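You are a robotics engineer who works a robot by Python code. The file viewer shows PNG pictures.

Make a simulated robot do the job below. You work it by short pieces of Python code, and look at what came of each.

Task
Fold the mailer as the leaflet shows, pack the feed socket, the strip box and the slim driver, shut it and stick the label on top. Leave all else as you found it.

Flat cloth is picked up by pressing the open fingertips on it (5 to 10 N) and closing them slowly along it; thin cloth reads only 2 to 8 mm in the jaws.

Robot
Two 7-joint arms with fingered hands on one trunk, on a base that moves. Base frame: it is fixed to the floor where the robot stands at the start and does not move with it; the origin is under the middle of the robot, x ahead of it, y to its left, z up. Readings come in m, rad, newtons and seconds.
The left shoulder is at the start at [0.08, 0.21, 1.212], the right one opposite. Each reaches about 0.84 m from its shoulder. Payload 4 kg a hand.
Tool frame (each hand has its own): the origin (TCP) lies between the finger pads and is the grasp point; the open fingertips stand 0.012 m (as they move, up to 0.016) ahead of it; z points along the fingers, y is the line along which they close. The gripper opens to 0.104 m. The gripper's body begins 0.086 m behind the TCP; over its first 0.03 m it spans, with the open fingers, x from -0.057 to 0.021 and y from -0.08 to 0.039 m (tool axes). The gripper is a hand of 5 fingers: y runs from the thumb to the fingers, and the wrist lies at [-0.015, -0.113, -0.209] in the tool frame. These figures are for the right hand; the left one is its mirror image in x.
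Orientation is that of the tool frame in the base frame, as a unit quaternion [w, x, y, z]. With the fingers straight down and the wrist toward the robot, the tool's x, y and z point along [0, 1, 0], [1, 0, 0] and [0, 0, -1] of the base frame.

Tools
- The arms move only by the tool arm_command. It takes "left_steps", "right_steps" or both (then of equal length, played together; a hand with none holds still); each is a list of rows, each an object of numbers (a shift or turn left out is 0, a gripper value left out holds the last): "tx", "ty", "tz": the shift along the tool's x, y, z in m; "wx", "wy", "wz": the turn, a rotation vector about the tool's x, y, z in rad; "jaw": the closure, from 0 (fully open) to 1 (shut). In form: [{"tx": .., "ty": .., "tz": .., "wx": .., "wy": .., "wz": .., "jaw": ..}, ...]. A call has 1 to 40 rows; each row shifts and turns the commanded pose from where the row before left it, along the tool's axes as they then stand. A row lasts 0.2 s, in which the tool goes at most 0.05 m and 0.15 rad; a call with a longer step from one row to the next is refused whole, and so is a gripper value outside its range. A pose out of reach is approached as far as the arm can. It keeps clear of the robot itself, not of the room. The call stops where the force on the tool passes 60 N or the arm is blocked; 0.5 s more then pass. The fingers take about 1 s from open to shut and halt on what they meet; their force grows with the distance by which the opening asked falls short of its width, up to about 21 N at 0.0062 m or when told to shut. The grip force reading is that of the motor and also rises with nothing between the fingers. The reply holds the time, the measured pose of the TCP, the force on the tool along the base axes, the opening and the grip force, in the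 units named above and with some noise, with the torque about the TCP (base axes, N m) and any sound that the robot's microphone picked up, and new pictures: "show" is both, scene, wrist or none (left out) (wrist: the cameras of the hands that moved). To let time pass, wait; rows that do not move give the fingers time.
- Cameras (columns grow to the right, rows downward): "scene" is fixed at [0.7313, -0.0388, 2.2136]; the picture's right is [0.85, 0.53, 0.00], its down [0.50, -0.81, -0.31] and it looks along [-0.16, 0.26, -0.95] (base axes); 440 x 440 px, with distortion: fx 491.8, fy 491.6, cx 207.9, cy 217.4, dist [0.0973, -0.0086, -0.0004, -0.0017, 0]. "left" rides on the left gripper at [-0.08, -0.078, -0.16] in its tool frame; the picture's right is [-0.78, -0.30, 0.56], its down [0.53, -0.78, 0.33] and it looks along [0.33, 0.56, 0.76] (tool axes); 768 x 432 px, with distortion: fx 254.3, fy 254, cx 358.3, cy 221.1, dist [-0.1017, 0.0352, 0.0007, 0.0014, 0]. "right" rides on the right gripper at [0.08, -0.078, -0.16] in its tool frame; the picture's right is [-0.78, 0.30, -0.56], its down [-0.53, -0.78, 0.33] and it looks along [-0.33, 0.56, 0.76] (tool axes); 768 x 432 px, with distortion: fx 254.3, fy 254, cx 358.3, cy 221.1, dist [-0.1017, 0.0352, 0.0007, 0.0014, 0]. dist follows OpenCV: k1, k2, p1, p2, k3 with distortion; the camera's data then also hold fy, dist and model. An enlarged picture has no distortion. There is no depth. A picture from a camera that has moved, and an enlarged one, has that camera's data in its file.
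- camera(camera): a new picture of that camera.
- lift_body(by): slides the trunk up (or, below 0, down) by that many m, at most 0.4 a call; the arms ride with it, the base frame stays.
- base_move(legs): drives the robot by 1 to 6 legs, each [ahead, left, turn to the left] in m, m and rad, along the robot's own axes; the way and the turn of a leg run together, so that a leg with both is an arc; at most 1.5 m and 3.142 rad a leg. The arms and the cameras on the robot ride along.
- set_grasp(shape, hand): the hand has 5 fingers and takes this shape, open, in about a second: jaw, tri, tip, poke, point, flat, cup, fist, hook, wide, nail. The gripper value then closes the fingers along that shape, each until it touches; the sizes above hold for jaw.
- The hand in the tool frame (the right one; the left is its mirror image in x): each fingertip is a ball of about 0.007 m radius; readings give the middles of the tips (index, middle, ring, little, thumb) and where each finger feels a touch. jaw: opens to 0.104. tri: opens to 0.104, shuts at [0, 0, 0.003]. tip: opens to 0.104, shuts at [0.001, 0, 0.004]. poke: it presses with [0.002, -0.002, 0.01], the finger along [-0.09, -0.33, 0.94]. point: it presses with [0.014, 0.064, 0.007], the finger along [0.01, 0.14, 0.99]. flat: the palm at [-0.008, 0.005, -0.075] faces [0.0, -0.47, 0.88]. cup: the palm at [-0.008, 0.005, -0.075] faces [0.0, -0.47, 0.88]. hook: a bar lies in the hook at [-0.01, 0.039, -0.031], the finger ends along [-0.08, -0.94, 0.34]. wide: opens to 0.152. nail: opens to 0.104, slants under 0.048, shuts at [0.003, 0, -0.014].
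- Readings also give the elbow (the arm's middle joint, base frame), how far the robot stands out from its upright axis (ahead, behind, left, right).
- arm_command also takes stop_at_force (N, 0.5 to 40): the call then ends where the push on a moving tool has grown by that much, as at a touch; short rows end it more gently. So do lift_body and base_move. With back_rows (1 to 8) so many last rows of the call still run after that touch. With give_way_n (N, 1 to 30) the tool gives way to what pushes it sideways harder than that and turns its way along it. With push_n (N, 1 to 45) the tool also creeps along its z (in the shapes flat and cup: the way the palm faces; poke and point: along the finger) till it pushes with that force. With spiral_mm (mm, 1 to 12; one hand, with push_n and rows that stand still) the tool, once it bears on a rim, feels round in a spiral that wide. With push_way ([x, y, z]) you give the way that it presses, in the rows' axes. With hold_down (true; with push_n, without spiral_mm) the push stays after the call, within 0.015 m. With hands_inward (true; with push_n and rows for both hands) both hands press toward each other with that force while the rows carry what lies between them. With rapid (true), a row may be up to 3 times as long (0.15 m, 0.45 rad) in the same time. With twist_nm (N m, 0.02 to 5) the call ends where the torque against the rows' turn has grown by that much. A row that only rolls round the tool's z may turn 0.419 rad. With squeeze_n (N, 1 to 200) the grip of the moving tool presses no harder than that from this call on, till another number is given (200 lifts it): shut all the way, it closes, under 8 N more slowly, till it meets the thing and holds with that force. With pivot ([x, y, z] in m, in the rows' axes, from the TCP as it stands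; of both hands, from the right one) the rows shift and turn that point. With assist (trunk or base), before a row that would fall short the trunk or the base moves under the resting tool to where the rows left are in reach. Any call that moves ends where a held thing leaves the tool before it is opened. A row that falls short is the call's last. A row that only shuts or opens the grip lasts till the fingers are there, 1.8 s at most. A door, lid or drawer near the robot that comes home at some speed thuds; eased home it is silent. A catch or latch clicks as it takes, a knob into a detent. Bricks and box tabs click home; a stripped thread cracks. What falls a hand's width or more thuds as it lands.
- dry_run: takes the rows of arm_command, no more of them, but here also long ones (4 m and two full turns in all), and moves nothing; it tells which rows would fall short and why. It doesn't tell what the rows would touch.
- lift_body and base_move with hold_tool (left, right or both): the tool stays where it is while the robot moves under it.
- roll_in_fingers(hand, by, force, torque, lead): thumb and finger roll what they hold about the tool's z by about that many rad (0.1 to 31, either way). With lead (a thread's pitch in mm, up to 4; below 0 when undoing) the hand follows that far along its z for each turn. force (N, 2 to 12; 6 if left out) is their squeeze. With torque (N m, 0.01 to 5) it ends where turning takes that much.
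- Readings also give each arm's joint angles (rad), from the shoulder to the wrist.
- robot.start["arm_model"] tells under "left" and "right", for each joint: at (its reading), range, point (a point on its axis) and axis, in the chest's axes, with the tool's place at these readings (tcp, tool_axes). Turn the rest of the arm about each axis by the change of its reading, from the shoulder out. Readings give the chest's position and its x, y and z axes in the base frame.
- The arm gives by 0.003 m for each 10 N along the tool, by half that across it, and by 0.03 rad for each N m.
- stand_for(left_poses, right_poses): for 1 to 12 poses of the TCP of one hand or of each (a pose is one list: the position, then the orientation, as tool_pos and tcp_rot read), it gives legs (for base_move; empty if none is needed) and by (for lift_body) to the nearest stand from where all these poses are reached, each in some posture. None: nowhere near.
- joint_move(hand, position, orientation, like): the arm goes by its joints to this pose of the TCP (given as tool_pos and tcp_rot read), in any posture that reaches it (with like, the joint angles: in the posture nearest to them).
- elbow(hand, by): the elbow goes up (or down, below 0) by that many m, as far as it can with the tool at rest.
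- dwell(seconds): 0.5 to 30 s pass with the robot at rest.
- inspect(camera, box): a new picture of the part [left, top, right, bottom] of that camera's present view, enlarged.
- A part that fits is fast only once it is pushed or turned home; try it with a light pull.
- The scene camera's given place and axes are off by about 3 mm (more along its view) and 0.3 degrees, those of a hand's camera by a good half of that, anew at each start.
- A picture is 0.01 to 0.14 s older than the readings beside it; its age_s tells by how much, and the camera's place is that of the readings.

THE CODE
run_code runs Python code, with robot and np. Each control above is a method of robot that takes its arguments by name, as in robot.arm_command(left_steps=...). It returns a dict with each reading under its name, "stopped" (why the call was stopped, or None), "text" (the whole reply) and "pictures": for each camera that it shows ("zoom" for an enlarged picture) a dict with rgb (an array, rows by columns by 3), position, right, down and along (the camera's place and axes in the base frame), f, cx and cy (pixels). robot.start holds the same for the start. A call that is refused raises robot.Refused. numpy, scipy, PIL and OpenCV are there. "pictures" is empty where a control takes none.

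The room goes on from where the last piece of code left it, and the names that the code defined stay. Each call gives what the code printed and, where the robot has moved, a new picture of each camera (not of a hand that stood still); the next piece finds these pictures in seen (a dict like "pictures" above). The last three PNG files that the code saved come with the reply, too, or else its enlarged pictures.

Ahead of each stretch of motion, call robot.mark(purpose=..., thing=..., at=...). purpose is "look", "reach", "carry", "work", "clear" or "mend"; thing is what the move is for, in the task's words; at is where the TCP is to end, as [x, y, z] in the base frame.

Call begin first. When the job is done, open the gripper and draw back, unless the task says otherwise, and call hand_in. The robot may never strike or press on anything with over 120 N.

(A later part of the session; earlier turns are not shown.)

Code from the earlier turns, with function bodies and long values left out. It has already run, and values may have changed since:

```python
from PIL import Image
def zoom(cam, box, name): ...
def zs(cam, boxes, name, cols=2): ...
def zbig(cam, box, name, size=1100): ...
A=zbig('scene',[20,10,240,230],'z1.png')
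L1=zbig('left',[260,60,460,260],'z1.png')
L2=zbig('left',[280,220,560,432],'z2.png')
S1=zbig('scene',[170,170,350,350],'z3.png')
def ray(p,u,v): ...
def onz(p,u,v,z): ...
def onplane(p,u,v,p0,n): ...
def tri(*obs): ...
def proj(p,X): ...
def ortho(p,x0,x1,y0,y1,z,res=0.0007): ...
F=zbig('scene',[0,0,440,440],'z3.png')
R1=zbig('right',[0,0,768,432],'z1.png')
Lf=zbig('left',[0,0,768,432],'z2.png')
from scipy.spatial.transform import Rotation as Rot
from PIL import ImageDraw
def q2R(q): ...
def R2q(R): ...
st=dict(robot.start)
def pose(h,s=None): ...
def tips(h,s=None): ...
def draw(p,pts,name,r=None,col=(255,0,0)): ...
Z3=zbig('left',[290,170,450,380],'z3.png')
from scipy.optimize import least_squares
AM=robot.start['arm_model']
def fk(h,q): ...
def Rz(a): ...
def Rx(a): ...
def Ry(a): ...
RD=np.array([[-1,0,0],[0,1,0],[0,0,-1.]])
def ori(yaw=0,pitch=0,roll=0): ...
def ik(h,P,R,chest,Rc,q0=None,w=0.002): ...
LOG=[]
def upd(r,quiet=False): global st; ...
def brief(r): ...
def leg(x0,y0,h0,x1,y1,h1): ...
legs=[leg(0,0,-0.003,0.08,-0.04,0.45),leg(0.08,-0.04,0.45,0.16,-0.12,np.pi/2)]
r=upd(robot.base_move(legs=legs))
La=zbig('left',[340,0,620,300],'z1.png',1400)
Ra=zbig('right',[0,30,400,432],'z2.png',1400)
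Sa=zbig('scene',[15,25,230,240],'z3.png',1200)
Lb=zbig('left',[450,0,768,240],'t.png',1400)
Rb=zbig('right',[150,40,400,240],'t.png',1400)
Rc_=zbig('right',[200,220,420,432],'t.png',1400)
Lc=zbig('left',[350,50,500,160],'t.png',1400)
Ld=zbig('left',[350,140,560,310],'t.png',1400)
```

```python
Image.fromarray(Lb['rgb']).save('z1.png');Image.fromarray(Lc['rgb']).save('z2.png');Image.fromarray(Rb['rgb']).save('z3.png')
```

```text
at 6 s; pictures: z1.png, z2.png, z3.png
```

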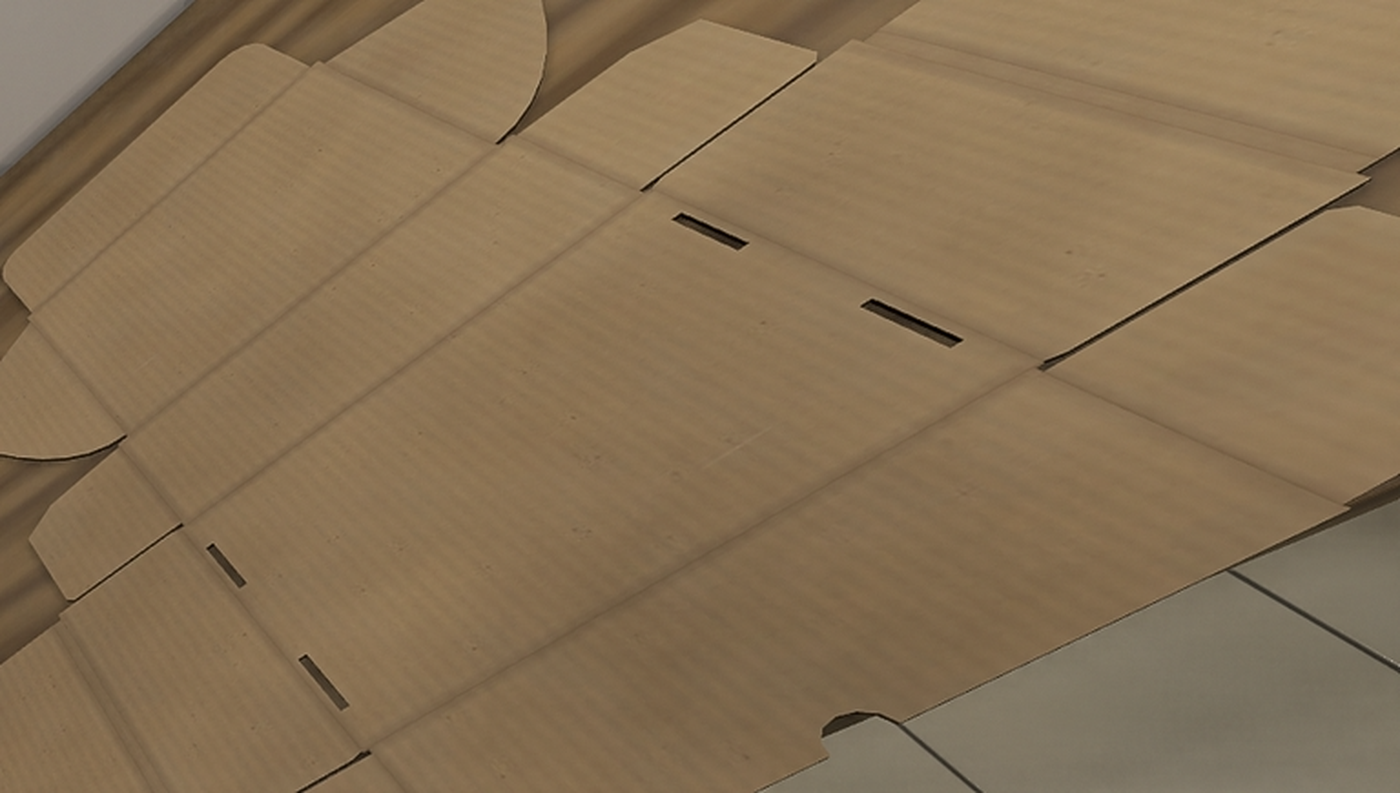

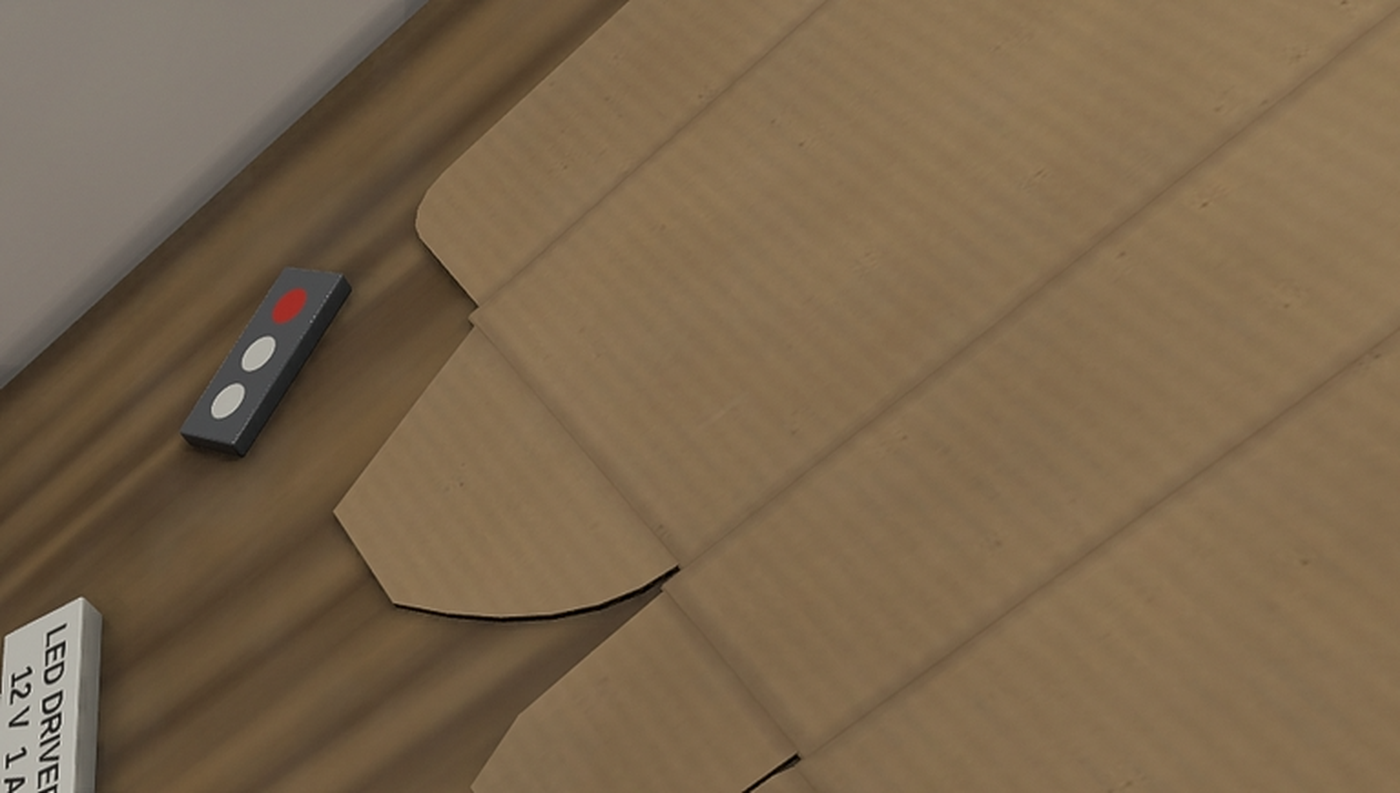

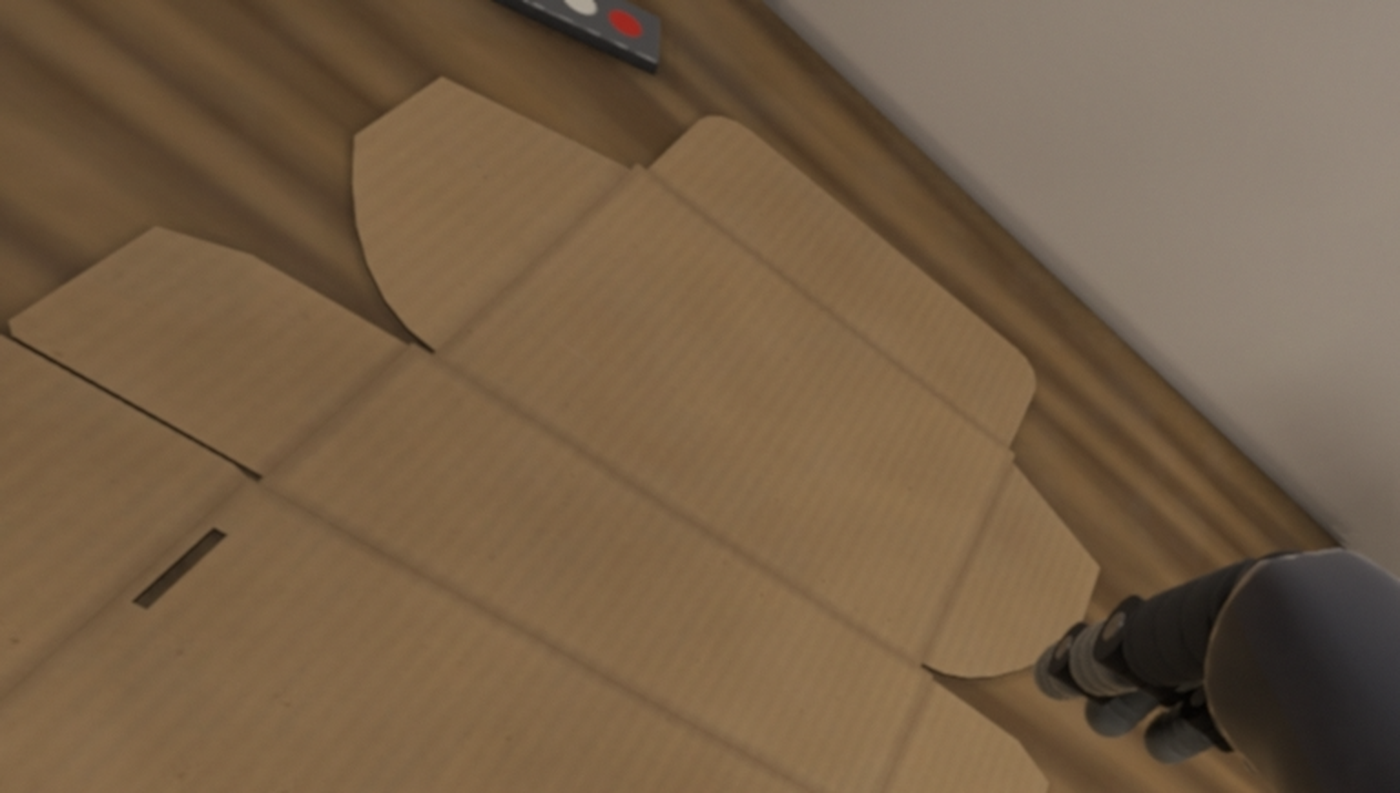

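```python
for p in (A,S1,F,Sa): p['cam']='scene'
for p in (L1,L2,Lf,La,Lb,Lc,Ld): p['cam']='left'
for p in (R1,Ra,Rb,Rc_): p['cam']='right'
OBS={
'LwingTipFar':[(Ld,294,342),(Ra,229,73),(Sa,211,356)],
'LwingTipNear':[(Ld,436,646),(Sa,49,567)],
'LshFar':[(Ld,449,213),(Ra,427,173),(Sa,345,415)],
'LshNear':[(Ld,651,544),(Ra,82,390),(Sa,174,648)],
'baseBL':[(Ld,626,86),(Ra,580,255),(Sa,473,481),(Rb,261,478)],
'baseFL':[(Ld,893,409),(Ra,333,478),(Sa,300,719)],
'frontL':[(Ld,1084,636),(Ra,129,666),(Sa,215,845)],
'earBL':[(Ld,408,103),(Rb,156,226),(Sa,425,335)],
'earFL':[(Ld,788,708),(Sa,114,750)],
'slotLfar':[(Ld,689,143),(Rb,180,568)],
'slotLnear':[(Ld,828,309),(Ra,415,415)],
'slotRfar':[(Lb,710,231),(Ra,863,466),(Sa,811,738),(L2,392,594)],
'slotRnear':[(Lb,912,323),(Ra,817,575),(Sa,725,868),(L2,558,531)],
'flapL':[(Lc,333,511),(Rb,443,76),(Sa,579,153)],
'flapL2':[(Lc,394,603),(Rb,354,136),(Sa,525,231)],
'flapR':[(Rb,1099,568),(Sa,1153,440)],
'lidL':[(Lc,469,318),(Rb,637,164),(Sa,720,165)],
'lidR':[(Lb,317,61),(Rb,1015,453),(Sa,1066,337)],
'hingeL':[(Lc,679,568),(Rb,434,351),(Sa,569,373)],
'hingeR':[(Lb,497,143),(Rb,922,665),(Sa,924,558)],
'baseBR':[(Lb,641,190),(Ra,887,428),(Sa,859,684),(L2,321,608)],
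'baseFR':[(Lb,1040,368),(Ra,795,637),(Sa,692,935),(L2,639,486)],
'frontR':[(Lb,1351,508),(Sa,608,1063),(L2,845,408)],
'RshNear':[(Lb,1371,179),(Ra,902,672),(Sa,833,1010),(L2,539,272)],
'RshFar':[(Lb,851,39),(Sa,994,756),(L2,277,407)],
'earBR':[(Lb,701,19),(Sa,1036,656),(L2,197,468)],
'earFR':[(Sa,751,1106),(L2,677,227)],
'RwingTipNear':[(Ra,993,693),(Sa,981,1079),(L2,455,120),(S1,135,297)],
'tabcorner':[(L1,541,44),(S1,915,1056),(R1,392,31)],
'lab1':[(L1,469,171),(S1,647,659)],'lab2':[(L1,489,245),(S1,512,560)],'lab3':[(L1,356,347),(S1,653,372)],'lab4':[(L1,346,268),(S1,788,466)],
'plate':[(L1,602,316),(S1,404,598),(R1,131,83)],
'blockNW':[(R1,438,176),(F,447,813)],'blockNE':[(R1,564,33),(F,700,989)],
}
CAL={c:np.zeros(6) for c in('scene','left','right')}
def corr(p,cal=None):
    d=(cal or CAL)[p['cam']]; B=np.stack([p['right'],p['down'],p['along']],1)
    B2=B@Rot.from_rotvec(d[3:]).as_matrix(); q=dict(p)
    q['position']=np.array(p['position'])+B@d[:3]; q['right'],q['down'],q['along']=B2.T
    return q
names=list(OBS); X0=np.array([tri(*OBS[n])[0] for n in names])
sig={'scene':np.r_[.003,.003,.008,[.0055]*3],'left':np.r_[[.0018]*3,[.003]*3],'right':np.r_[[.0018]*3,[.003]*3]}
def resid(x):
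    cal={c:x[6*i:6*i+6] for i,c in enumerate(CAL)}; P=x[18:].reshape(-1,3); out=[cal[c]/sig[c] for c in cal]; cache={}
    for n,X in zip(names,P):
        for p,u,v in OBS[n]:
            if id(p) not in cache: cache[id(p)]=corr(p,cal)
            out.append((proj(cache[id(p)],X)-[u,v])/2.0)
    return np.concatenate(out)
s=least_squares(resid,np.r_[np.zeros(18),X0.ravel()],loss='soft_l1')
for i,c in enumerate(CAL): CAL[c]=s.x[6*i:6*i+6].copy(); print(c,CAL[c])
PT=dict(zip(names,s.x[18:].reshape(-1,3)))
for n in names: print(n,PT[n],[np.round(proj(corr(p),PT[n])-[u,v],0).tolist() for p,u,v in OBS[n]])
```

```text
scene [-0.0004 -0.0005 -0.0032  0.0041 -0.0034  0.0015]
left [-0.0011  0.0003  0.0015 -0.     -0.0007 -0.0049]
right [-0.0006  0.0012 -0.0016 -0.0019 -0.0003  0.0032]
LwingTipFar [-0.1941  0.4642  0.7819] [[-0.0, -0.0], [-0.0, 1.0], [-0.0, -0.0]]
LwingTipNear [-0.1847  0.3017  0.7869] [[-0.0, -0.0], [-0.0, 0.0]]
LshFar [-0.1013  0.4728  0.7848] [[0.0, 0.0], [1.0, -0.0], [-1.0, -0.0]]
LshNear [-0.0955  0.2997  0.7813] [[0.0, -0.0], [0.0, -0.0], [-1.0, 0.0]]
baseBL [-0.0115  0.4786  0.7815] [[-0.0, -1.0], [0.0, 1.0], [2.0, 1.0], [-1.0, -0.0]]
baseFL [-0.0048  0.3019  0.7828] [[-1.0, -1.0], [-1.0, 1.0], [1.0, 1.0]]
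frontL [-0.0006  0.2163  0.7815] [[-0.0, 1.0], [0.0, 1.0], [1.0, -2.0]]
earBL [-0.0934  0.5417  0.7845] [[0.0, 0.0], [0.0, 0.0], [-1.0, -0.0]]
earFL [-0.0828  0.2309  0.7842] [[0.0, 0.0], [0.0, -0.0]]
slotLfar [-0.0054  0.4352  0.783 ] [[0.0, 0.0], [0.0, -0.0]]
slotLnear [-0.002   0.3435  0.7842] [[0.0, 0.0], [-0.0, -0.0]]
slotRfar [0.2469 0.4448 0.7833] [[-1.0, -0.0], [1.0, 1.0], [-0.0, 1.0], [-0.0, 0.0]]
slotRnear [0.2505 0.3534 0.7833] [[-0.0, -1.0], [-1.0, 0.0], [0.0, 1.0], [0.0, 0.0]]
flapL [-0.0888  0.6953  0.7832] [[-0.0, -0.0], [-1.0, -0.0], [1.0, 0.0]]
flapL2 [-0.0861  0.6336  0.7836] [[1.0, 0.0], [-0.0, 0.0], [-0.0, -2.0]]
flapR [0.3108 0.7106 0.7822] [[0.0, -0.0], [0.0, 0.0]]
lidL [-0.0122  0.7337  0.7816] [[-1.0, 0.0], [1.0, -0.0], [-0.0, 1.0]]
lidR [0.2311 0.7419 0.7836] [[-0.0, -0.0], [-0.0, -0.0], [0.0, 0.0]]
hingeL [-0.0064  0.5665  0.782 ] [[-1.0, -0.0], [0.0, 1.0], [-0.0, 1.0]]
hingeR [0.2386 0.5751 0.7826] [[0.0, 0.0], [0.0, 0.0], [-0.0, -1.0]]
baseBR [0.2501 0.4887 0.7821] [[1.0, 0.0], [-1.0, -1.0], [-1.0, -2.0], [0.0, -1.0]]
baseFR [0.2565 0.312  0.7823] [[-0.0, -0.0], [0.0, -0.0], [0.0, -1.0], [1.0, -0.0]]
frontR [0.2595 0.2259 0.7819] [[0.0, 1.0], [-1.0, -0.0], [-1.0, -0.0]]
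RshNear [0.3472 0.3157 0.7819] [[-0.0, -1.0], [-1.0, 1.0], [-0.0, 1.0], [-0.0, -0.0]]
RshFar [0.3404 0.4912 0.7822] [[1.0, 0.0], [1.0, -1.0], [0.0, 1.0]]
earBR [0.3276 0.5566 0.7838] [[1.0, 0.0], [1.0, -2.0], [1.0, 1.0]]
earFR [0.3398 0.2469 0.7823] [[0.0, -0.0], [0.0, -0.0]]
RwingTipNear [0.4379 0.3263 0.7823] [[-1.0, 1.0], [2.0, -0.0], [-1.0, 0.0], [-2.0, 1.0]]
tabcorner [0.942  0.2078 0.7776] [[-0.0, 1.0], [-0.0, 0.0], [2.0, -1.0]]
lab1 [0.7446 0.2857 0.855 ] [[0.0, -0.0], [0.0, -0.0]]
lab2 [0.6691 0.2927 0.8559] [[0.0, -0.0], [0.0, -0.0]]
lab3 [0.6796 0.4059 0.8551] [[0.0, -0.0], [0.0, -0.0]]
lab4 [0.7554 0.3985 0.857 ] [[-1.0, 0.0], [-0.0, 0.0]]
plate [0.6313 0.2655 0.7878] [[1.0, 1.0], [-0.0, 0.0], [1.0, -2.0]]
blockNW [0.5946 0.0321 0.9445] [[-0.0, -0.0], [-0.0, 0.0]]
blockNE [0.8903 0.0219 0.9461] [[0.0, 0.0], [0.0, -0.0]]
at 6 s; pictures: none, as the robot has not moved
```

```python
Z3['cam']='left'
p0,R0=pose('left',robot.start)
def tool_pt(p,u,v,x,p0,R0):
    X=onplane(corr(p),u,v,p0+R0[:,0]*x,R0[:,0]); return R0.T@(X-p0)
for n,(u,v,x) in dict(thumbIP=(609,477,-0.009),thumbMP=(490,425,-0.003),thumbbase=(320,300,-0.003),thumbtip=(635,545,0),nail=(635,562,0),idxPIP=(457,71,-0.016),idxDIP=(492,84,-0.014),idxMCP=(385,45,-0.012)).items():
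    print(n,tool_pt(Z3,u,v,x,p0,R0))
p1,R1_=pose('right')
X,e=tri((corr(Sa),587,722),(corr(Ra),897,637)); print('nail R',R1_.T@(X-p1),e)
# table edge
for p,u,v in [(Ld,535,792),(Ld,780,697),(Lb,1400,497),(Sa,800,1178),(Sa,3,665),(S1,300,660)]:
    print(onz(corr(p),u,v,0.780))
for p,u,v in [(Ld,120,490),(Ld,25,100),(Lc,200,235),(Lc,420,20)]: print('wall side',onz(corr(p),u,v,0.780))
Image.fromarray(ortho(corr(Sa),-0.25,0.5,0.18,0.85,.7825,0.0005)).save('z1.png')
```

```text
thumbIP [-0.009  -0.0511 -0.014 ]
thumbMP [-0.003  -0.0393 -0.0424]
thumbbase [-0.003  -0.0209 -0.0808]
thumbtip [ 0.     -0.0625  0.0058]
nail [ 0.     -0.0657  0.003 ]
idxPIP [-0.016   0.0473 -0.0338]
idxDIP [-0.014   0.0568 -0.0112]
idxMCP [-0.012   0.0455 -0.0568]
nail R [-0.0019 -0.0664  0.0036] [0.0007, 0.0007]
[-0.1736  0.2405  0.78  ]
[-0.0837  0.2356  0.78  ]
[0.2693 0.2237 0.78  ]
[0.3842 0.2276 0.78  ]
[-0.1723  0.2402  0.78  ]
[0.6039 0.2149 0.78  ]
wall side [-0.3106  0.4494  0.78  ]
wall side [-0.3044  0.7469  0.78  ]
wall side [-0.0797  0.9071  0.78  ]
wall side [0.0412 0.9132 0.78  ]
at 6 s; pictures: z1.png
```

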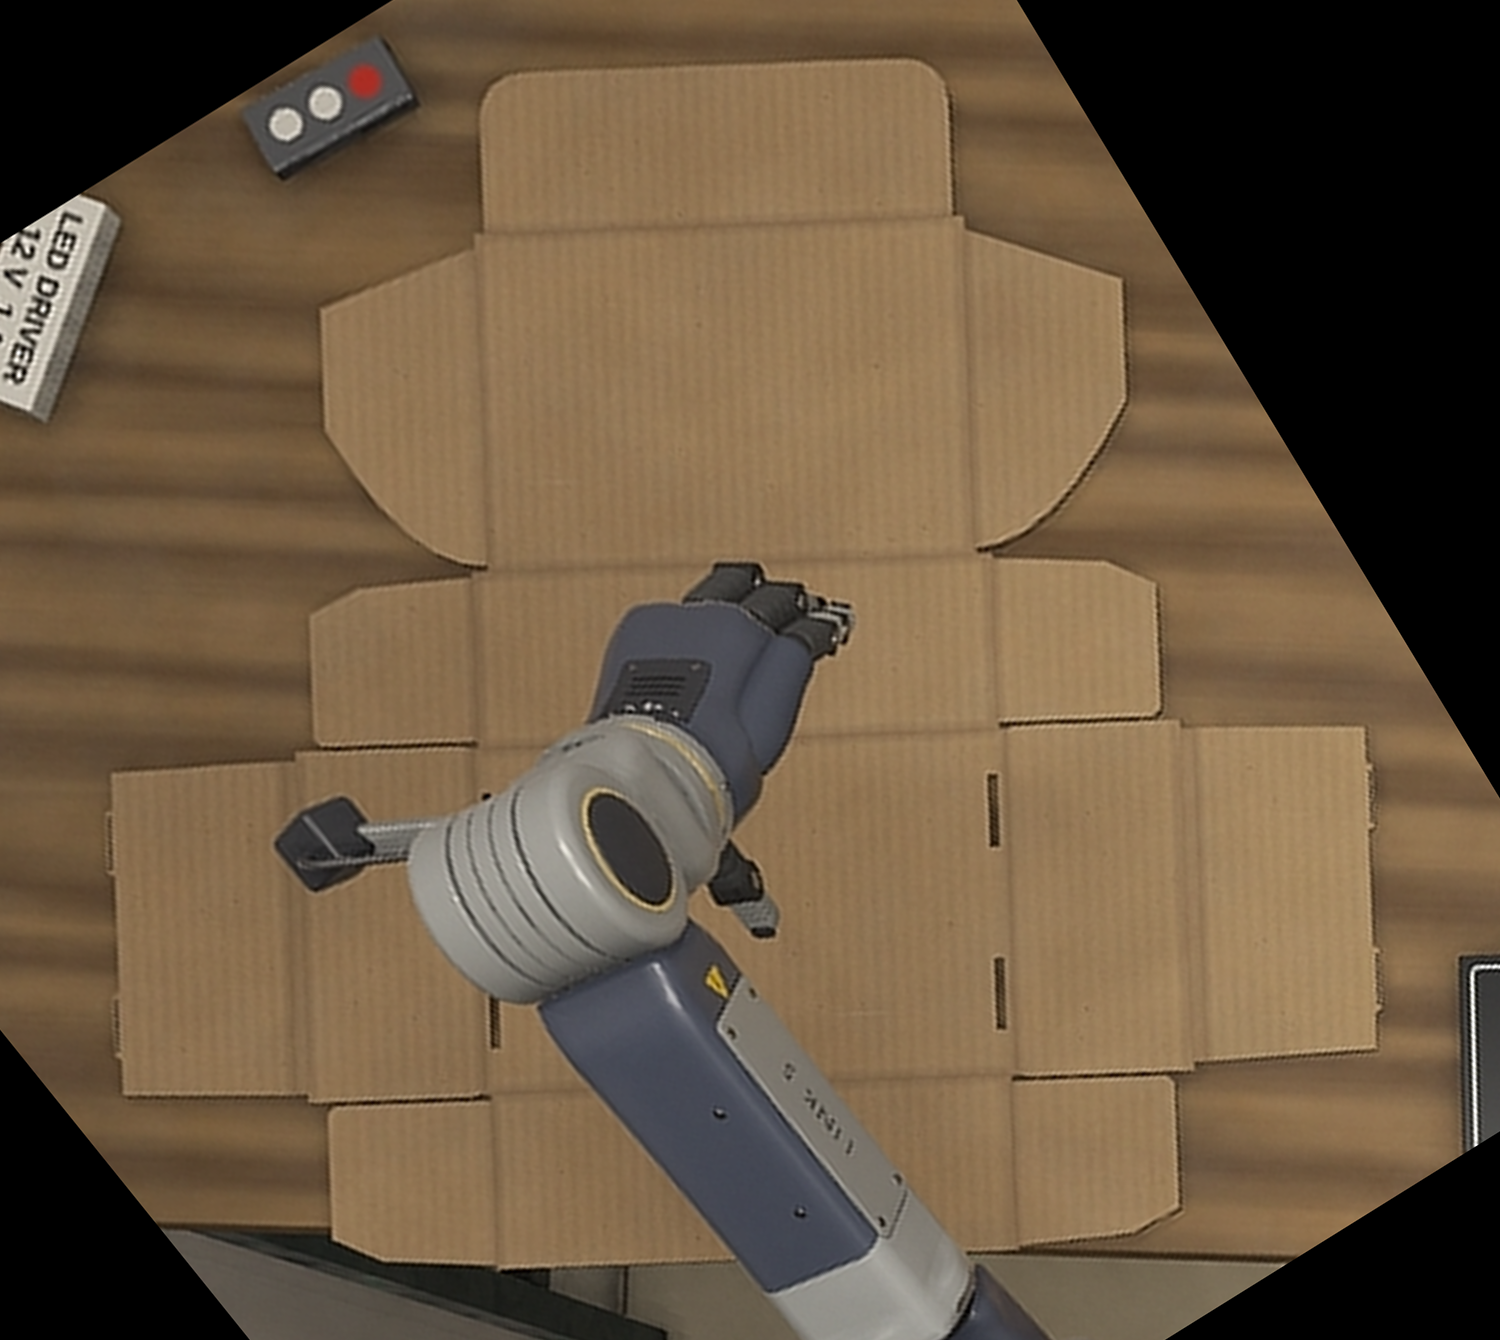

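```python
Fc=corr(F)
for z in (0.15,0.2,0.25,0.3):
    print(z,[onz(Fc,u,v,z)[:2] for u,v in [(155,610),(85,697),(318,712),(290,590),(185,528),(240,800)]])
F2=zbig('scene',[0,200,220,420],'z1.png'); F2['cam']='scene'
from scipy.interpolate import PchipInterpolator, CubicSpline
def rows_from(poses,jaws=None):
    out=[]
    for i in range(1,len(poses)):
        (p0,R0),(p1,R1)=poses[i-1],poses[i]
        t=R0.T@(p1-p0); w=Rot.from_matrix(R0.T@R1).as_rotvec()
        d=dict(tx=t[0],ty=t[1],tz=t[2],wx=w[0],wy=w[1],wz=w[2]); d={k:round(float(v),6) for k,v in d.items()}
        if jaws is not None and jaws[i] is not None: d['jaw']=float(np.clip(jaws[i],0,1))
        out.append(d)
    return out
def dense(wps,blend=0.03):
    "wps: [(p,R,jaw)]; polyline with rounded corners, densely sampled; returns list of (p,R,jaw) and a cost axis"
    P=[];Q=[];J=[]
    for (p0,R0,j0),(p1,R1,j1) in zip(wps[:-1],wps[1:]):
        w=Rot.from_matrix(R0.T@R1).as_rotvec(); L=max(np.linalg.norm(np.array(p1)-p0),np.linalg.norm(w)/3.0,1e-4)
        n=max(1,int(round(L/0.001)))
        for k in range(n):
            s=k/n; P.append(np.array(p0)*(1-s)+np.array(p1)*s); Q.append((Rot.from_matrix(R0)*Rot.from_rotvec(w*s)).as_quat()); J.append(np.nan if j0 is None or j1 is None else j0*(1-s)+j1*s)
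    P.append(np.array(wps[-1][0],float));Q.append(Rot.from_matrix(wps[-1][1]).as_quat());J.append(np.nan if wps[-1][2] is None else wps[-1][2])
    P=np.array(P);Q=np.array(Q);J=np.array(J)
    for i in range(1,len(Q)):
        if Q[i]@Q[i-1]<0: Q[i]*=-1
    m=int(blend/0.001); N=len(P); P2=P.copy();Q2=Q.copy()
    for i in range(N):
        k=min(m,i,N-1-i)
        if k>0: P2[i]=P[i-k:i+k+1].mean(0);Q2[i]=Q[i-k:i+k+1].mean(0)
    return P2,Q2/np.linalg.norm(Q2,axis=1)[:,None],J
def plan(h,wps,step=0.04,blend=0.03,n=None,start=None,j0=None,ease=True):
    p,R=start or pose(h)
    wps=[(np.array(w[0],float),w[1],w[2] if len(w)>2 else None) for w in wps]
    js=[w[2] for w in wps]
    if any(j is not None for j in js):
        last=JAW[h] if j0 is None else j0; first=last
        for i in range(len(wps)):
            if wps[i][2] is None: wps[i]=(wps[i][0],wps[i][1],last)
            last=wps[i][2]
    else: first=None
    P,Q,J=dense([(p,R,first)]+wps,blend)
    ang=2*np.arccos(np.clip(np.abs((Q[1:]*Q[:-1]).sum(1)),0,1))
    c=np.r_[0,np.cumsum(np.maximum(np.maximum(np.linalg.norm(np.diff(P,axis=0),axis=1),ang/3.0),1e-7))]
    def prof(n):
        w=np.ones(n)
        if ease and n>=4: w[0]=w[-1]=0.45
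        if ease and n>=8: w[0]=0.35;w[1]=0.75;w[-1]=0.25;w[-2]=0.6;w[-3]=0.85
        return w/w.sum()
    if n is None:
        n=1
        while prof(n).max()*c[-1]>step: n+=1
    s=np.r_[0,np.cumsum(prof(n))]*c[-1]
    f=lambda Y:np.interp(s,c,Y)
    Ps=np.stack([f(P[:,k]) for k in range(3)],1);Qs=np.stack([f(Q[:,k]) for k in range(4)],1)
    poses=[(a,Rot.from_quat(b).as_matrix()) for a,b in zip(Ps,Qs)]
    jaws=None if first is None else list(f(J))
    return rows_from(poses,jaws),poses
JAW={'left':0.0,'right':0.0}
def run(left=None,right=None,quiet=False,**kw):
    if left and right:
        n=max(len(left),len(right)); left=left+[{}]*(n-len(left)); right=right+[{}]*(n-len(right))
    a={}
    for h,rw in(('left',left),('right',right)):
        if rw:
            a[h+'_steps']=[r if r else {'tx':0.0} for r in rw]
            for r in rw:
                if 'jaw' in r: JAW[h]=r['jaw']
    return upd(robot.arm_command(**a,**kw),quiet)
def dry(left=None,right=None):
    if left and right:
        n=max(len(left),len(right)); left=left+[{}]*(n-len(left)); right=right+[{}]*(n-len(right))
    a={h+'_steps':[r if r else {'tx':0.0} for r in rw] for h,rw in(('left',left),('right',right)) if rw}
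    t=robot.dry_run(**a)['text']; print('\n'.join(l for l in t.split('\n') if 'fingertips at' not in l)); return t
def simarm(h,poses,every=1,show=True):
    q=np.array(st[h+'_joint angles']); ch=np.array(st['chest position']); Rc=np.array(st['chest axes']).T; out=[]
    for i,(p,R) in enumerate(poses):
        q,e,pts=ik(h,p,R,ch,Rc,q); out.append((q,e,pts))
        if show and (i%every==0 or i==len(poses)-1): print(i,'err %.4f'%e,q.round(2),'elb',pts[3].round(2),'wr',pts[5].round(2))
    return out
print(np.array(st['chest axes']).T, pose('right')[0], np.array(st['chest position'])+np.array(st['chest axes']).T@fk('right',st['right_joint angles'])[0])
```

```text
0.15 [array([-0.1004,  0.0988]), array([-0.1086, -0.0837]), array([0.2368, 0.1019]), array([0.0751, 0.2499]), array([-0.1457,  0.245 ]), array([ 0.2116, -0.0842])]
0.2 [array([-0.0802,  0.0954]), array([-0.0882, -0.0826]), array([0.2488, 0.0984]), array([0.091 , 0.2429]), array([-0.1245,  0.2381]), array([ 0.2242, -0.0831])]
0.25 [array([-0.0601,  0.0921]), array([-0.0679, -0.0815]), array([0.2608, 0.095 ]), array([0.1069, 0.2359]), array([-0.1033,  0.2312]), array([ 0.2368, -0.082 ])]
0.3 [array([-0.04  ,  0.0887]), array([-0.0476, -0.0804]), array([0.2727, 0.0916]), array([0.1227, 0.2289]), array([-0.0821,  0.2244]), array([ 0.2493, -0.0809])]
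[[-0.0081 -1.     -0.0008]
 [ 1.     -0.0081  0.0025]
 [-0.0025 -0.0007  1.    ]] [0.2216 0.3875 1.004 ] [0.2224 0.3861 1.0036]
at 6 s; pictures: z1.png
```

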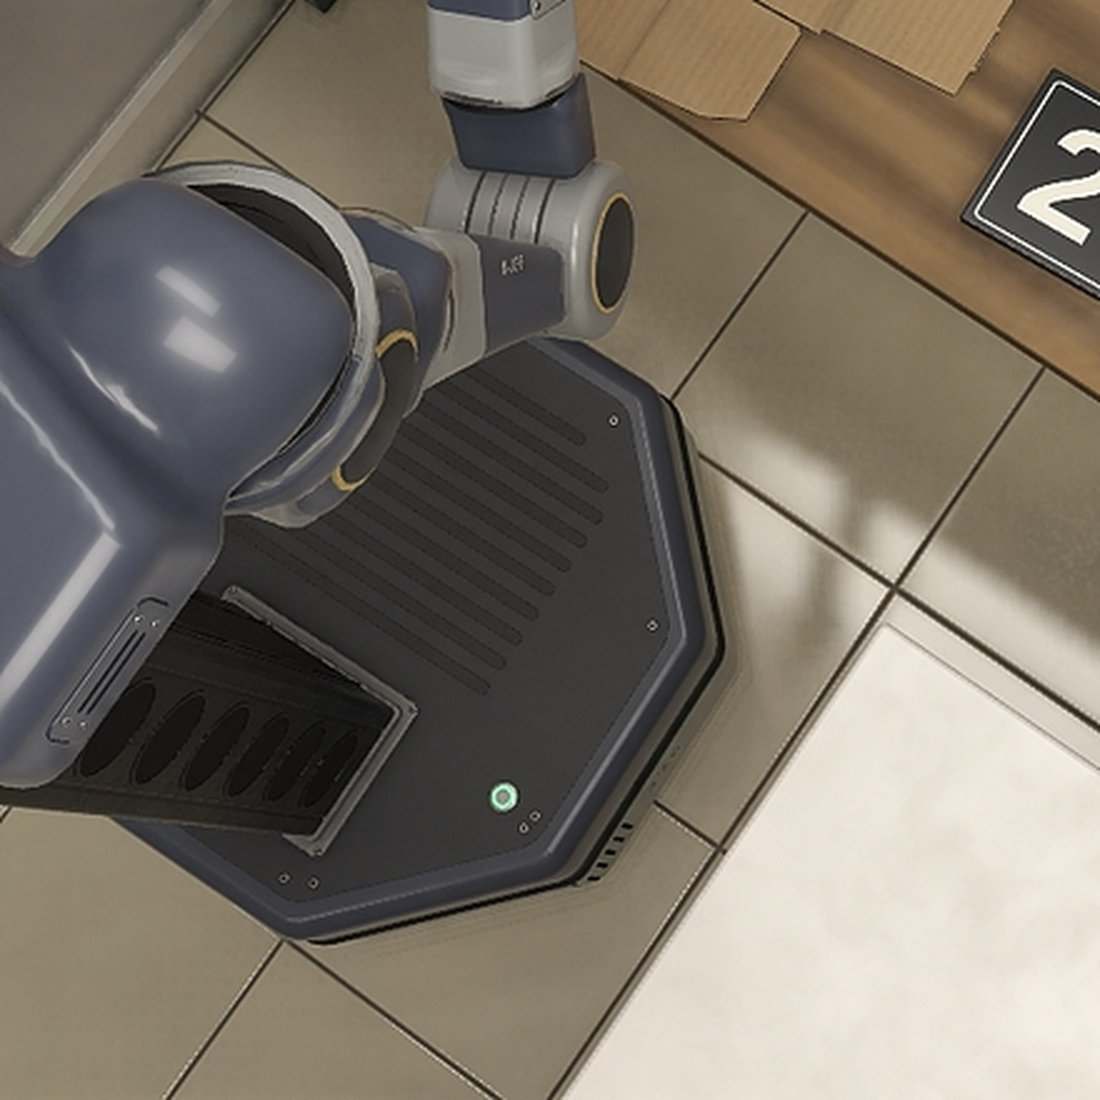

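```python
robot.mark(purpose='reach',thing='mailer front wall',at=[0.22,0.04,0.77])
r=upd(robot.set_grasp(shape='flat',hand='right')); print(r['right_fingertips'])
FLAT=np.array(r['right_fingertips'])
Zf=zbig('scene',[90,85,190,185],'z1.png'); Zf['cam']='scene'; draw(corr(Zf),tips('right'),'z1.png',.007)
```

```text
t=6.8 stopped=None
  l p=[-0.1198, 0.2418, 1.0318] F=[-0.7, 0.8, -0.3] w=0.1035 g=0.1 elbow=[-0.0616, 0.0056, 0.9748]
  r p=[0.2226, 0.3866, 1.0051] F=[-0.3, 0.3, 0.6] w=0.0 g=0.1 elbow=[0.3477, 0.0901, 1.0012]
[[0.0112, 0.0925, -0.0199], [-0.0103, 0.1015, -0.0145], [-0.0325, 0.091, -0.0169], [-0.0534, 0.0742, -0.0332], [0.0467, 0.0527, -0.0451]]
at 7 s; pictures: scene, right, z1.png
```

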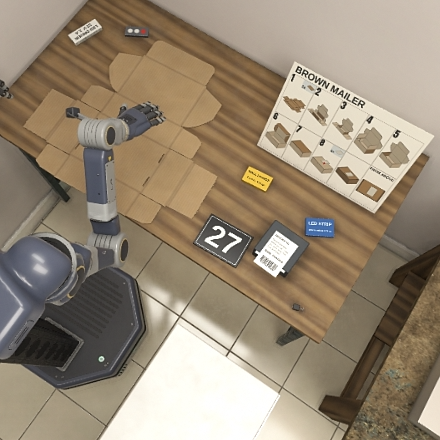

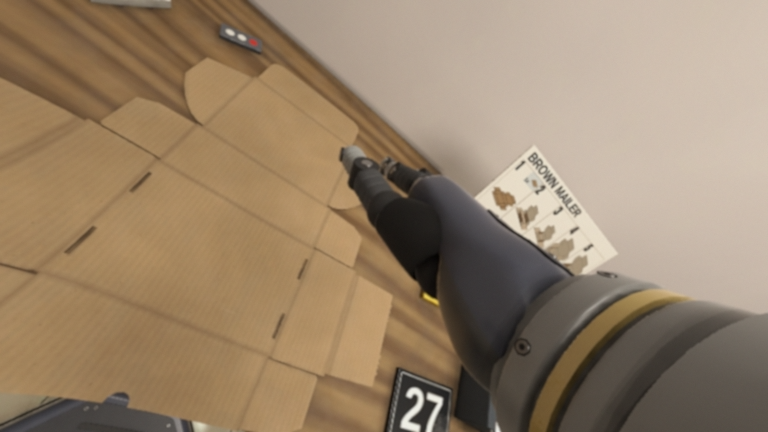

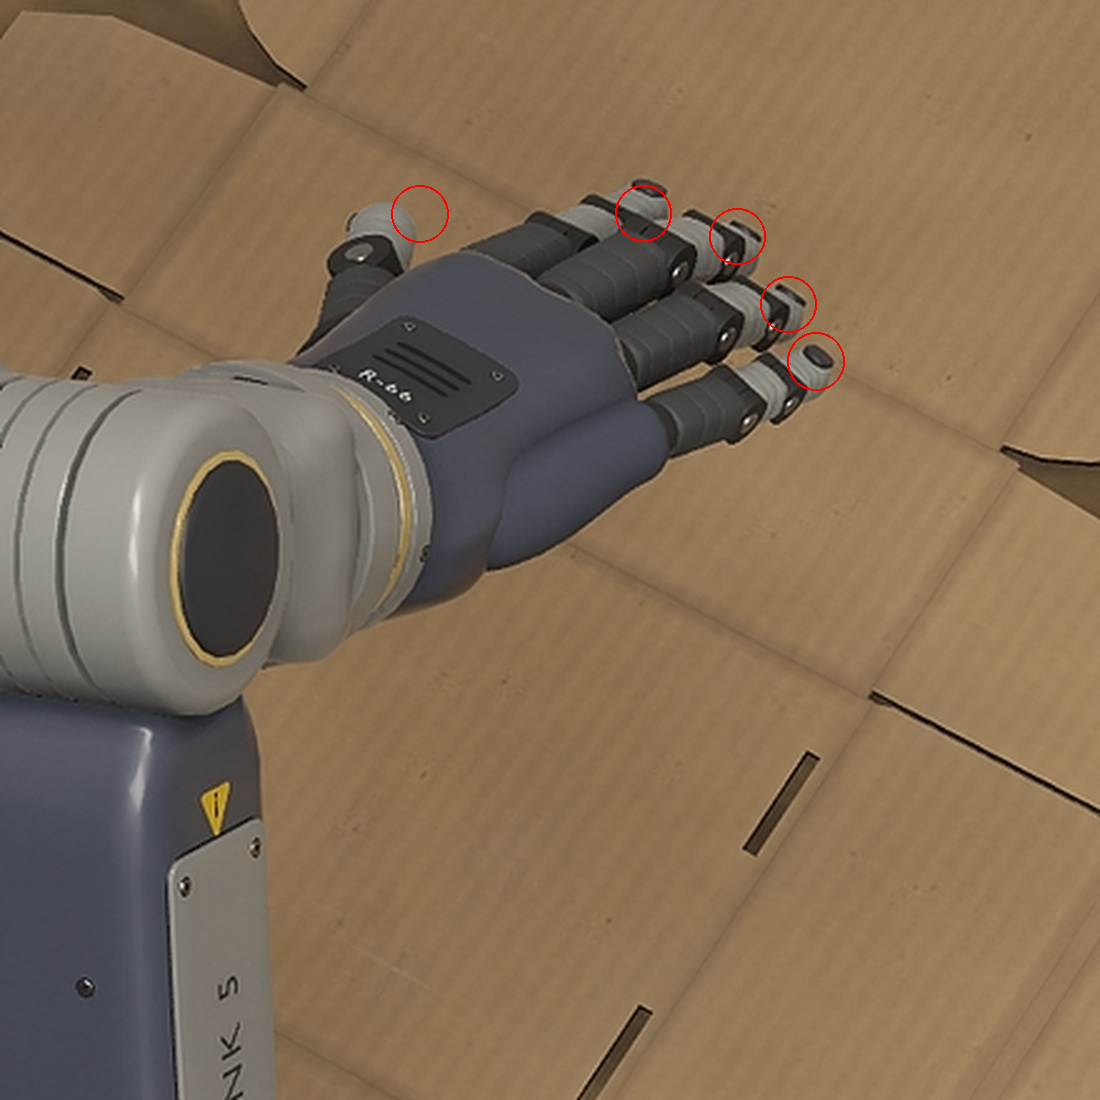

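```python
ZB=0.7825
def T4(R=np.eye(3),p=(0,0,0)):
    M=np.eye(4);M[:3,:3]=R;M[:3,3]=p;return M
def ap(M,P): return np.array(P,float)@M[:3,:3].T+M[:3,3]
BOX=dict(x=0.1226,y=0.3953,yaw=2.21,tilt=0,front=0,back=0,lid=0,tuck=0,eFL=0,eFR=0,eBL=0,eBR=0,fL=0,fR=0,oL=0,oR=0,bL=0,bR=0,iL=0,iR=0)
def boxT(B): return T4(Rz(B['yaw'])@Rx(B.get('tilt',0)),(B['x'],B['y'],B.get('z',ZB)))
def panels(B):
    "each panel: frame (x along crease, y outward, z inner face) and outline"
    T=boxT(B); out={}
    def child(M,p,yaw,a): return M@T4(Rz(yaw)@Rx(a),(p[0],p[1],0))
    rect=lambda w,l:[(-w,0),(w,0),(w,l),(-w,l)]
    out['base']=(T,[(-.1315,-.0884),(.1315,-.0884),(.1315,.0884),(-.1315,.0884)])
    Mf=child(T,(0,-.0884),180,B['front']); out['front']=(Mf,rect(.1305,.086))
    Mb=child(T,(0,.0884),0,B['back']); out['back']=(Mb,rect(.1305,.087))
    ear=[(0.002,0),(0.002,.08),(0.006,.082),(.068,.082),(.081,.057),(.084,0)]
    for M,n,s in((Mf,'eFL',1),(Mf,'eFR',-1),(Mb,'eBR',1),(Mb,'eBL',-1)):
        out[n]=(child(M,(s*.1305,0),-90*s,B[n]),[(-s*a,b) for a,b in ear])
    Ml=child(Mb,(0,.087),0,B['lid']); out['lid']=(Ml,rect(.122,.167))
    out['tuck']=(child(Ml,(0,.167),0,B['tuck']),[(-.117,0),(.117,0),(.117,.06),(.112,.073),(.098,.079),(-.098,.079),(-.112,.073),(-.117,.06)])
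    fl=[(.002,0),(.006,.02),(.018,.04),(.04,.061),(.069,.079),(.131,.079),(.16,0)]
    for n,s in(('fR',1),('fL',-1)): out[n]=(child(Ml,(s*.122,0),-90*s,B[n]),[(-s*a,b) for a,b in fl])
    for n,s in(('R',1),('L',-1)):
        Mo=child(T,(s*.132,0),-90*s,B['o'+n]); out['o'+n]=(Mo,rect(.0875,.089))
        Mr=child(Mo,(0,.089),0,B['b'+n]); out['b'+n]=(Mr,rect(.083,.0075))
        out['i'+n]=(child(Mr,(0,.0075),0,B['i'+n]),[(-.083,0),(.083,0),(.081,.083),(-.081,.083)])
    return out
def corners(B): return {n:ap(M,[(a,b,0) for a,b in o]) for n,(M,o) in panels(B).items()}
def overlay(p,B,name,pts=(),only=None,save=True):
    c=corr(p); im=Image.fromarray(p['rgb']); d=ImageDraw.Draw(im)
    for n,P in corners(B).items():
        if only and n not in only: continue
        for a,b in zip(P,np.roll(P,-1,0)):
            if min((a-c['position'])@c['along'],(b-c['position'])@c['along'])<0.01: continue
            d.line([tuple(proj(c,a)),tuple(proj(c,b))],fill=(0,255,255),width=1)
    for X in pts:
        zc=(np.array(X)-c['position'])@c['along']
        if zc<0.01: continue
        u,v=proj(c,X); rr=.007*c['f']/zc; d.ellipse([u-rr,v-rr,u+rr,v+rr],outline=(255,0,0))
    if save: im.save(name)
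    return im
def snap(cam,box,size=1200):
    p=robot.inspect(camera=cam, box=[int(b) for b in box])['pictures']['zoom']
    i=p['rgb']; s=size/i.shape[1]
    im=Image.fromarray(i).resize((size,int(round(i.shape[0]*s))),Image.LANCZOS)
    q=dict(p); q['rgb']=np.array(im); q['f']=p['f']*s; q['cx']=(p['cx']+.5)*s-.5; q['cy']=(p['cy']+.5)*s-.5; q['cam']=cam
    return q
def sv(p,name): Image.fromarray(p['rgb']).save(name)
overlay(Sa,BOX,'z1.png')
def bp(B,u,v,h): return ap(boxT(B),[u,v,h])
def at(tip,off,R): return np.array(tip)-R@np.array(off)
B1=dict(BOX,x=0.1226,y=0.266,yaw=-1.5)
RA=ori(BOX['yaw'])
wl=[(bp(BOX,-0.05,-0.015,0.09),RA,0.15),(bp(BOX,-0.04,-0.005,0.022),RA,0.15)]
Rr=ori(18,12); MID=FLAT[1]
tip0=bp(B1,0.05,-0.148,-0.028)
wr=[(at(tip0+[0.03,0.02,0.10],MID,ori(15,8)),ori(15,8)),(at(tip0,MID,Rr),Rr)]
rr,pr=plan('right',wr,step=0.045,blend=0.05); rl,pl=plan('left',wl,n=len(rr),blend=0.04)
print(len(rr)); a=simarm('right',pr,4); a=simarm('left',pl,4); dry(rl,rr)
```

```text
14
0 err 0.0000 [-0.21  0.51 -0.23  1.8  -0.15 -1.71  0.38] elb [0.35 0.09 1.  ] wr [0.24 0.27 1.21]
4 err 0.0000 [-0.26  0.   -0.31  2.14 -0.3  -1.51  0.41] elb [ 0.38 -0.05  0.97] wr [0.25 0.15 1.15]
8 err 0.0000 [-0.44 -0.72 -0.42  2.2  -0.76 -0.93  0.76] elb [ 0.47 -0.22  1.06] wr [ 0.26 -0.01  1.06]
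12 err 0.0000 [-0.52 -0.81 -0.52  1.72 -1.48 -0.69  1.58] elb [ 0.49 -0.23  1.08] wr [ 0.26 -0.11  0.94]
14 err 0.0000 [-0.54 -0.73 -0.54  1.56 -1.58 -0.72  1.75] elb [ 0.49 -0.21  1.06] wr [ 0.25 -0.12  0.9 ]
0 err 0.0001 [ 0.37  0.23  0.08  2.37  0.27 -1.99 -0.27] elb [-0.07  0.01  0.97] wr [-0.13  0.13  1.24]
4 err 0.0000 [ 0.17  0.09 -0.09  2.23  0.05 -1.67 -0.05] elb [-0.05 -0.03  0.97] wr [-0.07  0.17  1.19]
8 err 0.0000 [-0.01  0.12 -0.25  1.91 -0.14 -1.41  0.26] elb [-0.06 -0.02  0.97] wr [0.01 0.23 1.12]
12 err 0.0000 [-0.12  0.21 -0.31  1.52 -0.24 -1.14  0.51] elb [-0.05  0.    0.97] wr [0.07 0.27 1.04]
14 err 0.0000 [-0.12  0.21 -0.32  1.44 -0.25 -1.07  0.54] elb [-0.05  0.    0.97] wr [0.07 0.27 1.01]
every row is in reach
at 7 s; pictures: scene, z1.png
```

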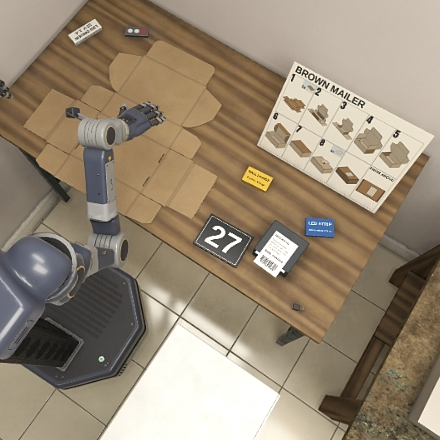

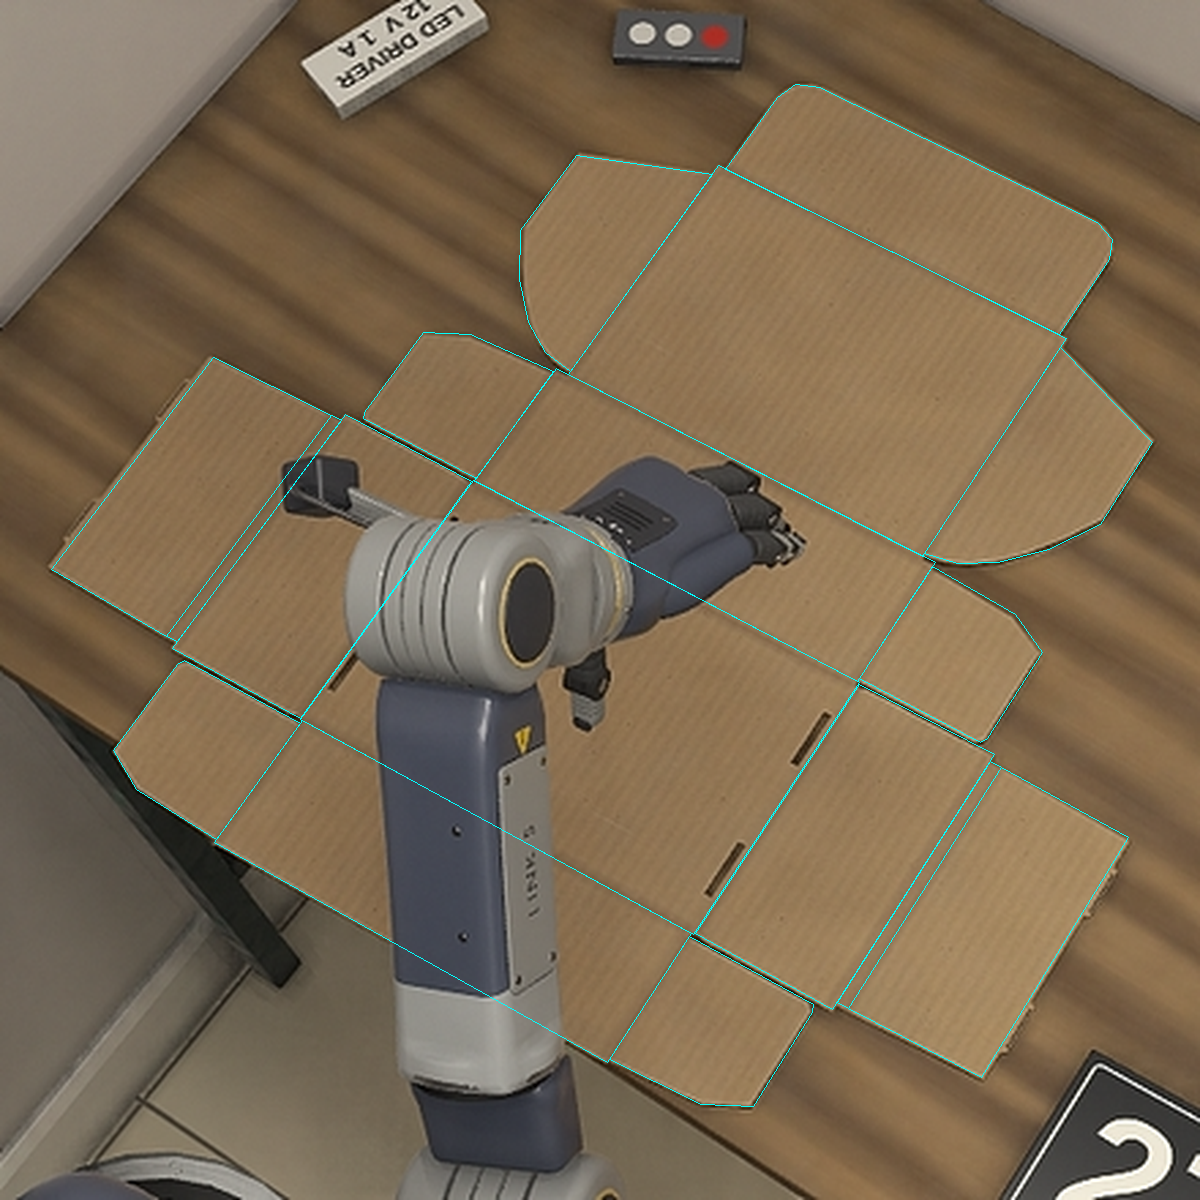

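```python
robot.mark(purpose='reach',thing='mailer',at=list(wl[-1][0]))
r=run(rl,rr); print(r['left_fingertips'],r['right_fingertips']); print(wl[-1][0],wr[-1][0]); print(r['left_joint angles'],r['right_joint angles'],r['chest position'])
print(tips('left'))
```

```text
t=10.8 stopped=None
  l p=[0.082, 0.3874, 0.8051] F=[-0.3, 0.9, -0.3] w=0.0875 g=0.0 elbow=[-0.0476, 0.0003, 0.9758]
  r p=[0.1879, 0.0225, 0.7191] F=[0.4, -0.2, 0.2] w=0.0 g=0.0 elbow=[0.4684, -0.2321, 1.07]
  > left joints allow a turn about the tool's z of: [2.618, -2.269]
  > right joints allow a turn about the tool's z of: [0.175, -0.524]
[[-0.0059, 0.0511, 0.0036], [0.0111, 0.0508, 0.0045], [0.0278, 0.0514, 0.0006], [0.0428, 0.0525, -0.0158], [-0.0015, -0.0518, 0.0027]] [[0.0106, 0.0933, -0.021], [-0.0113, 0.1058, -0.0204], [-0.0326, 0.0981, -0.0238], [-0.0539, 0.0747, -0.034], [0.0401, 0.0566, -0.0466]]
[0.0828 0.3888 0.8045] [0.1887 0.022  0.7192]
[-0.204, 0.201, -0.213, 1.445, -0.258, -1.066, 0.517] [-0.428, -0.777, -0.529, 1.562, -1.679, -0.623, 1.752] [0.1586, -0.1182, 1.272]
[[0.086  0.4387 0.8013]
 [0.069  0.4377 0.8004]
 [0.0523 0.4377 0.8043]
 [0.0372 0.4383 0.8207]
 [0.0855 0.3357 0.8026]]
at 11 s; pictures: scene, right, left
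```

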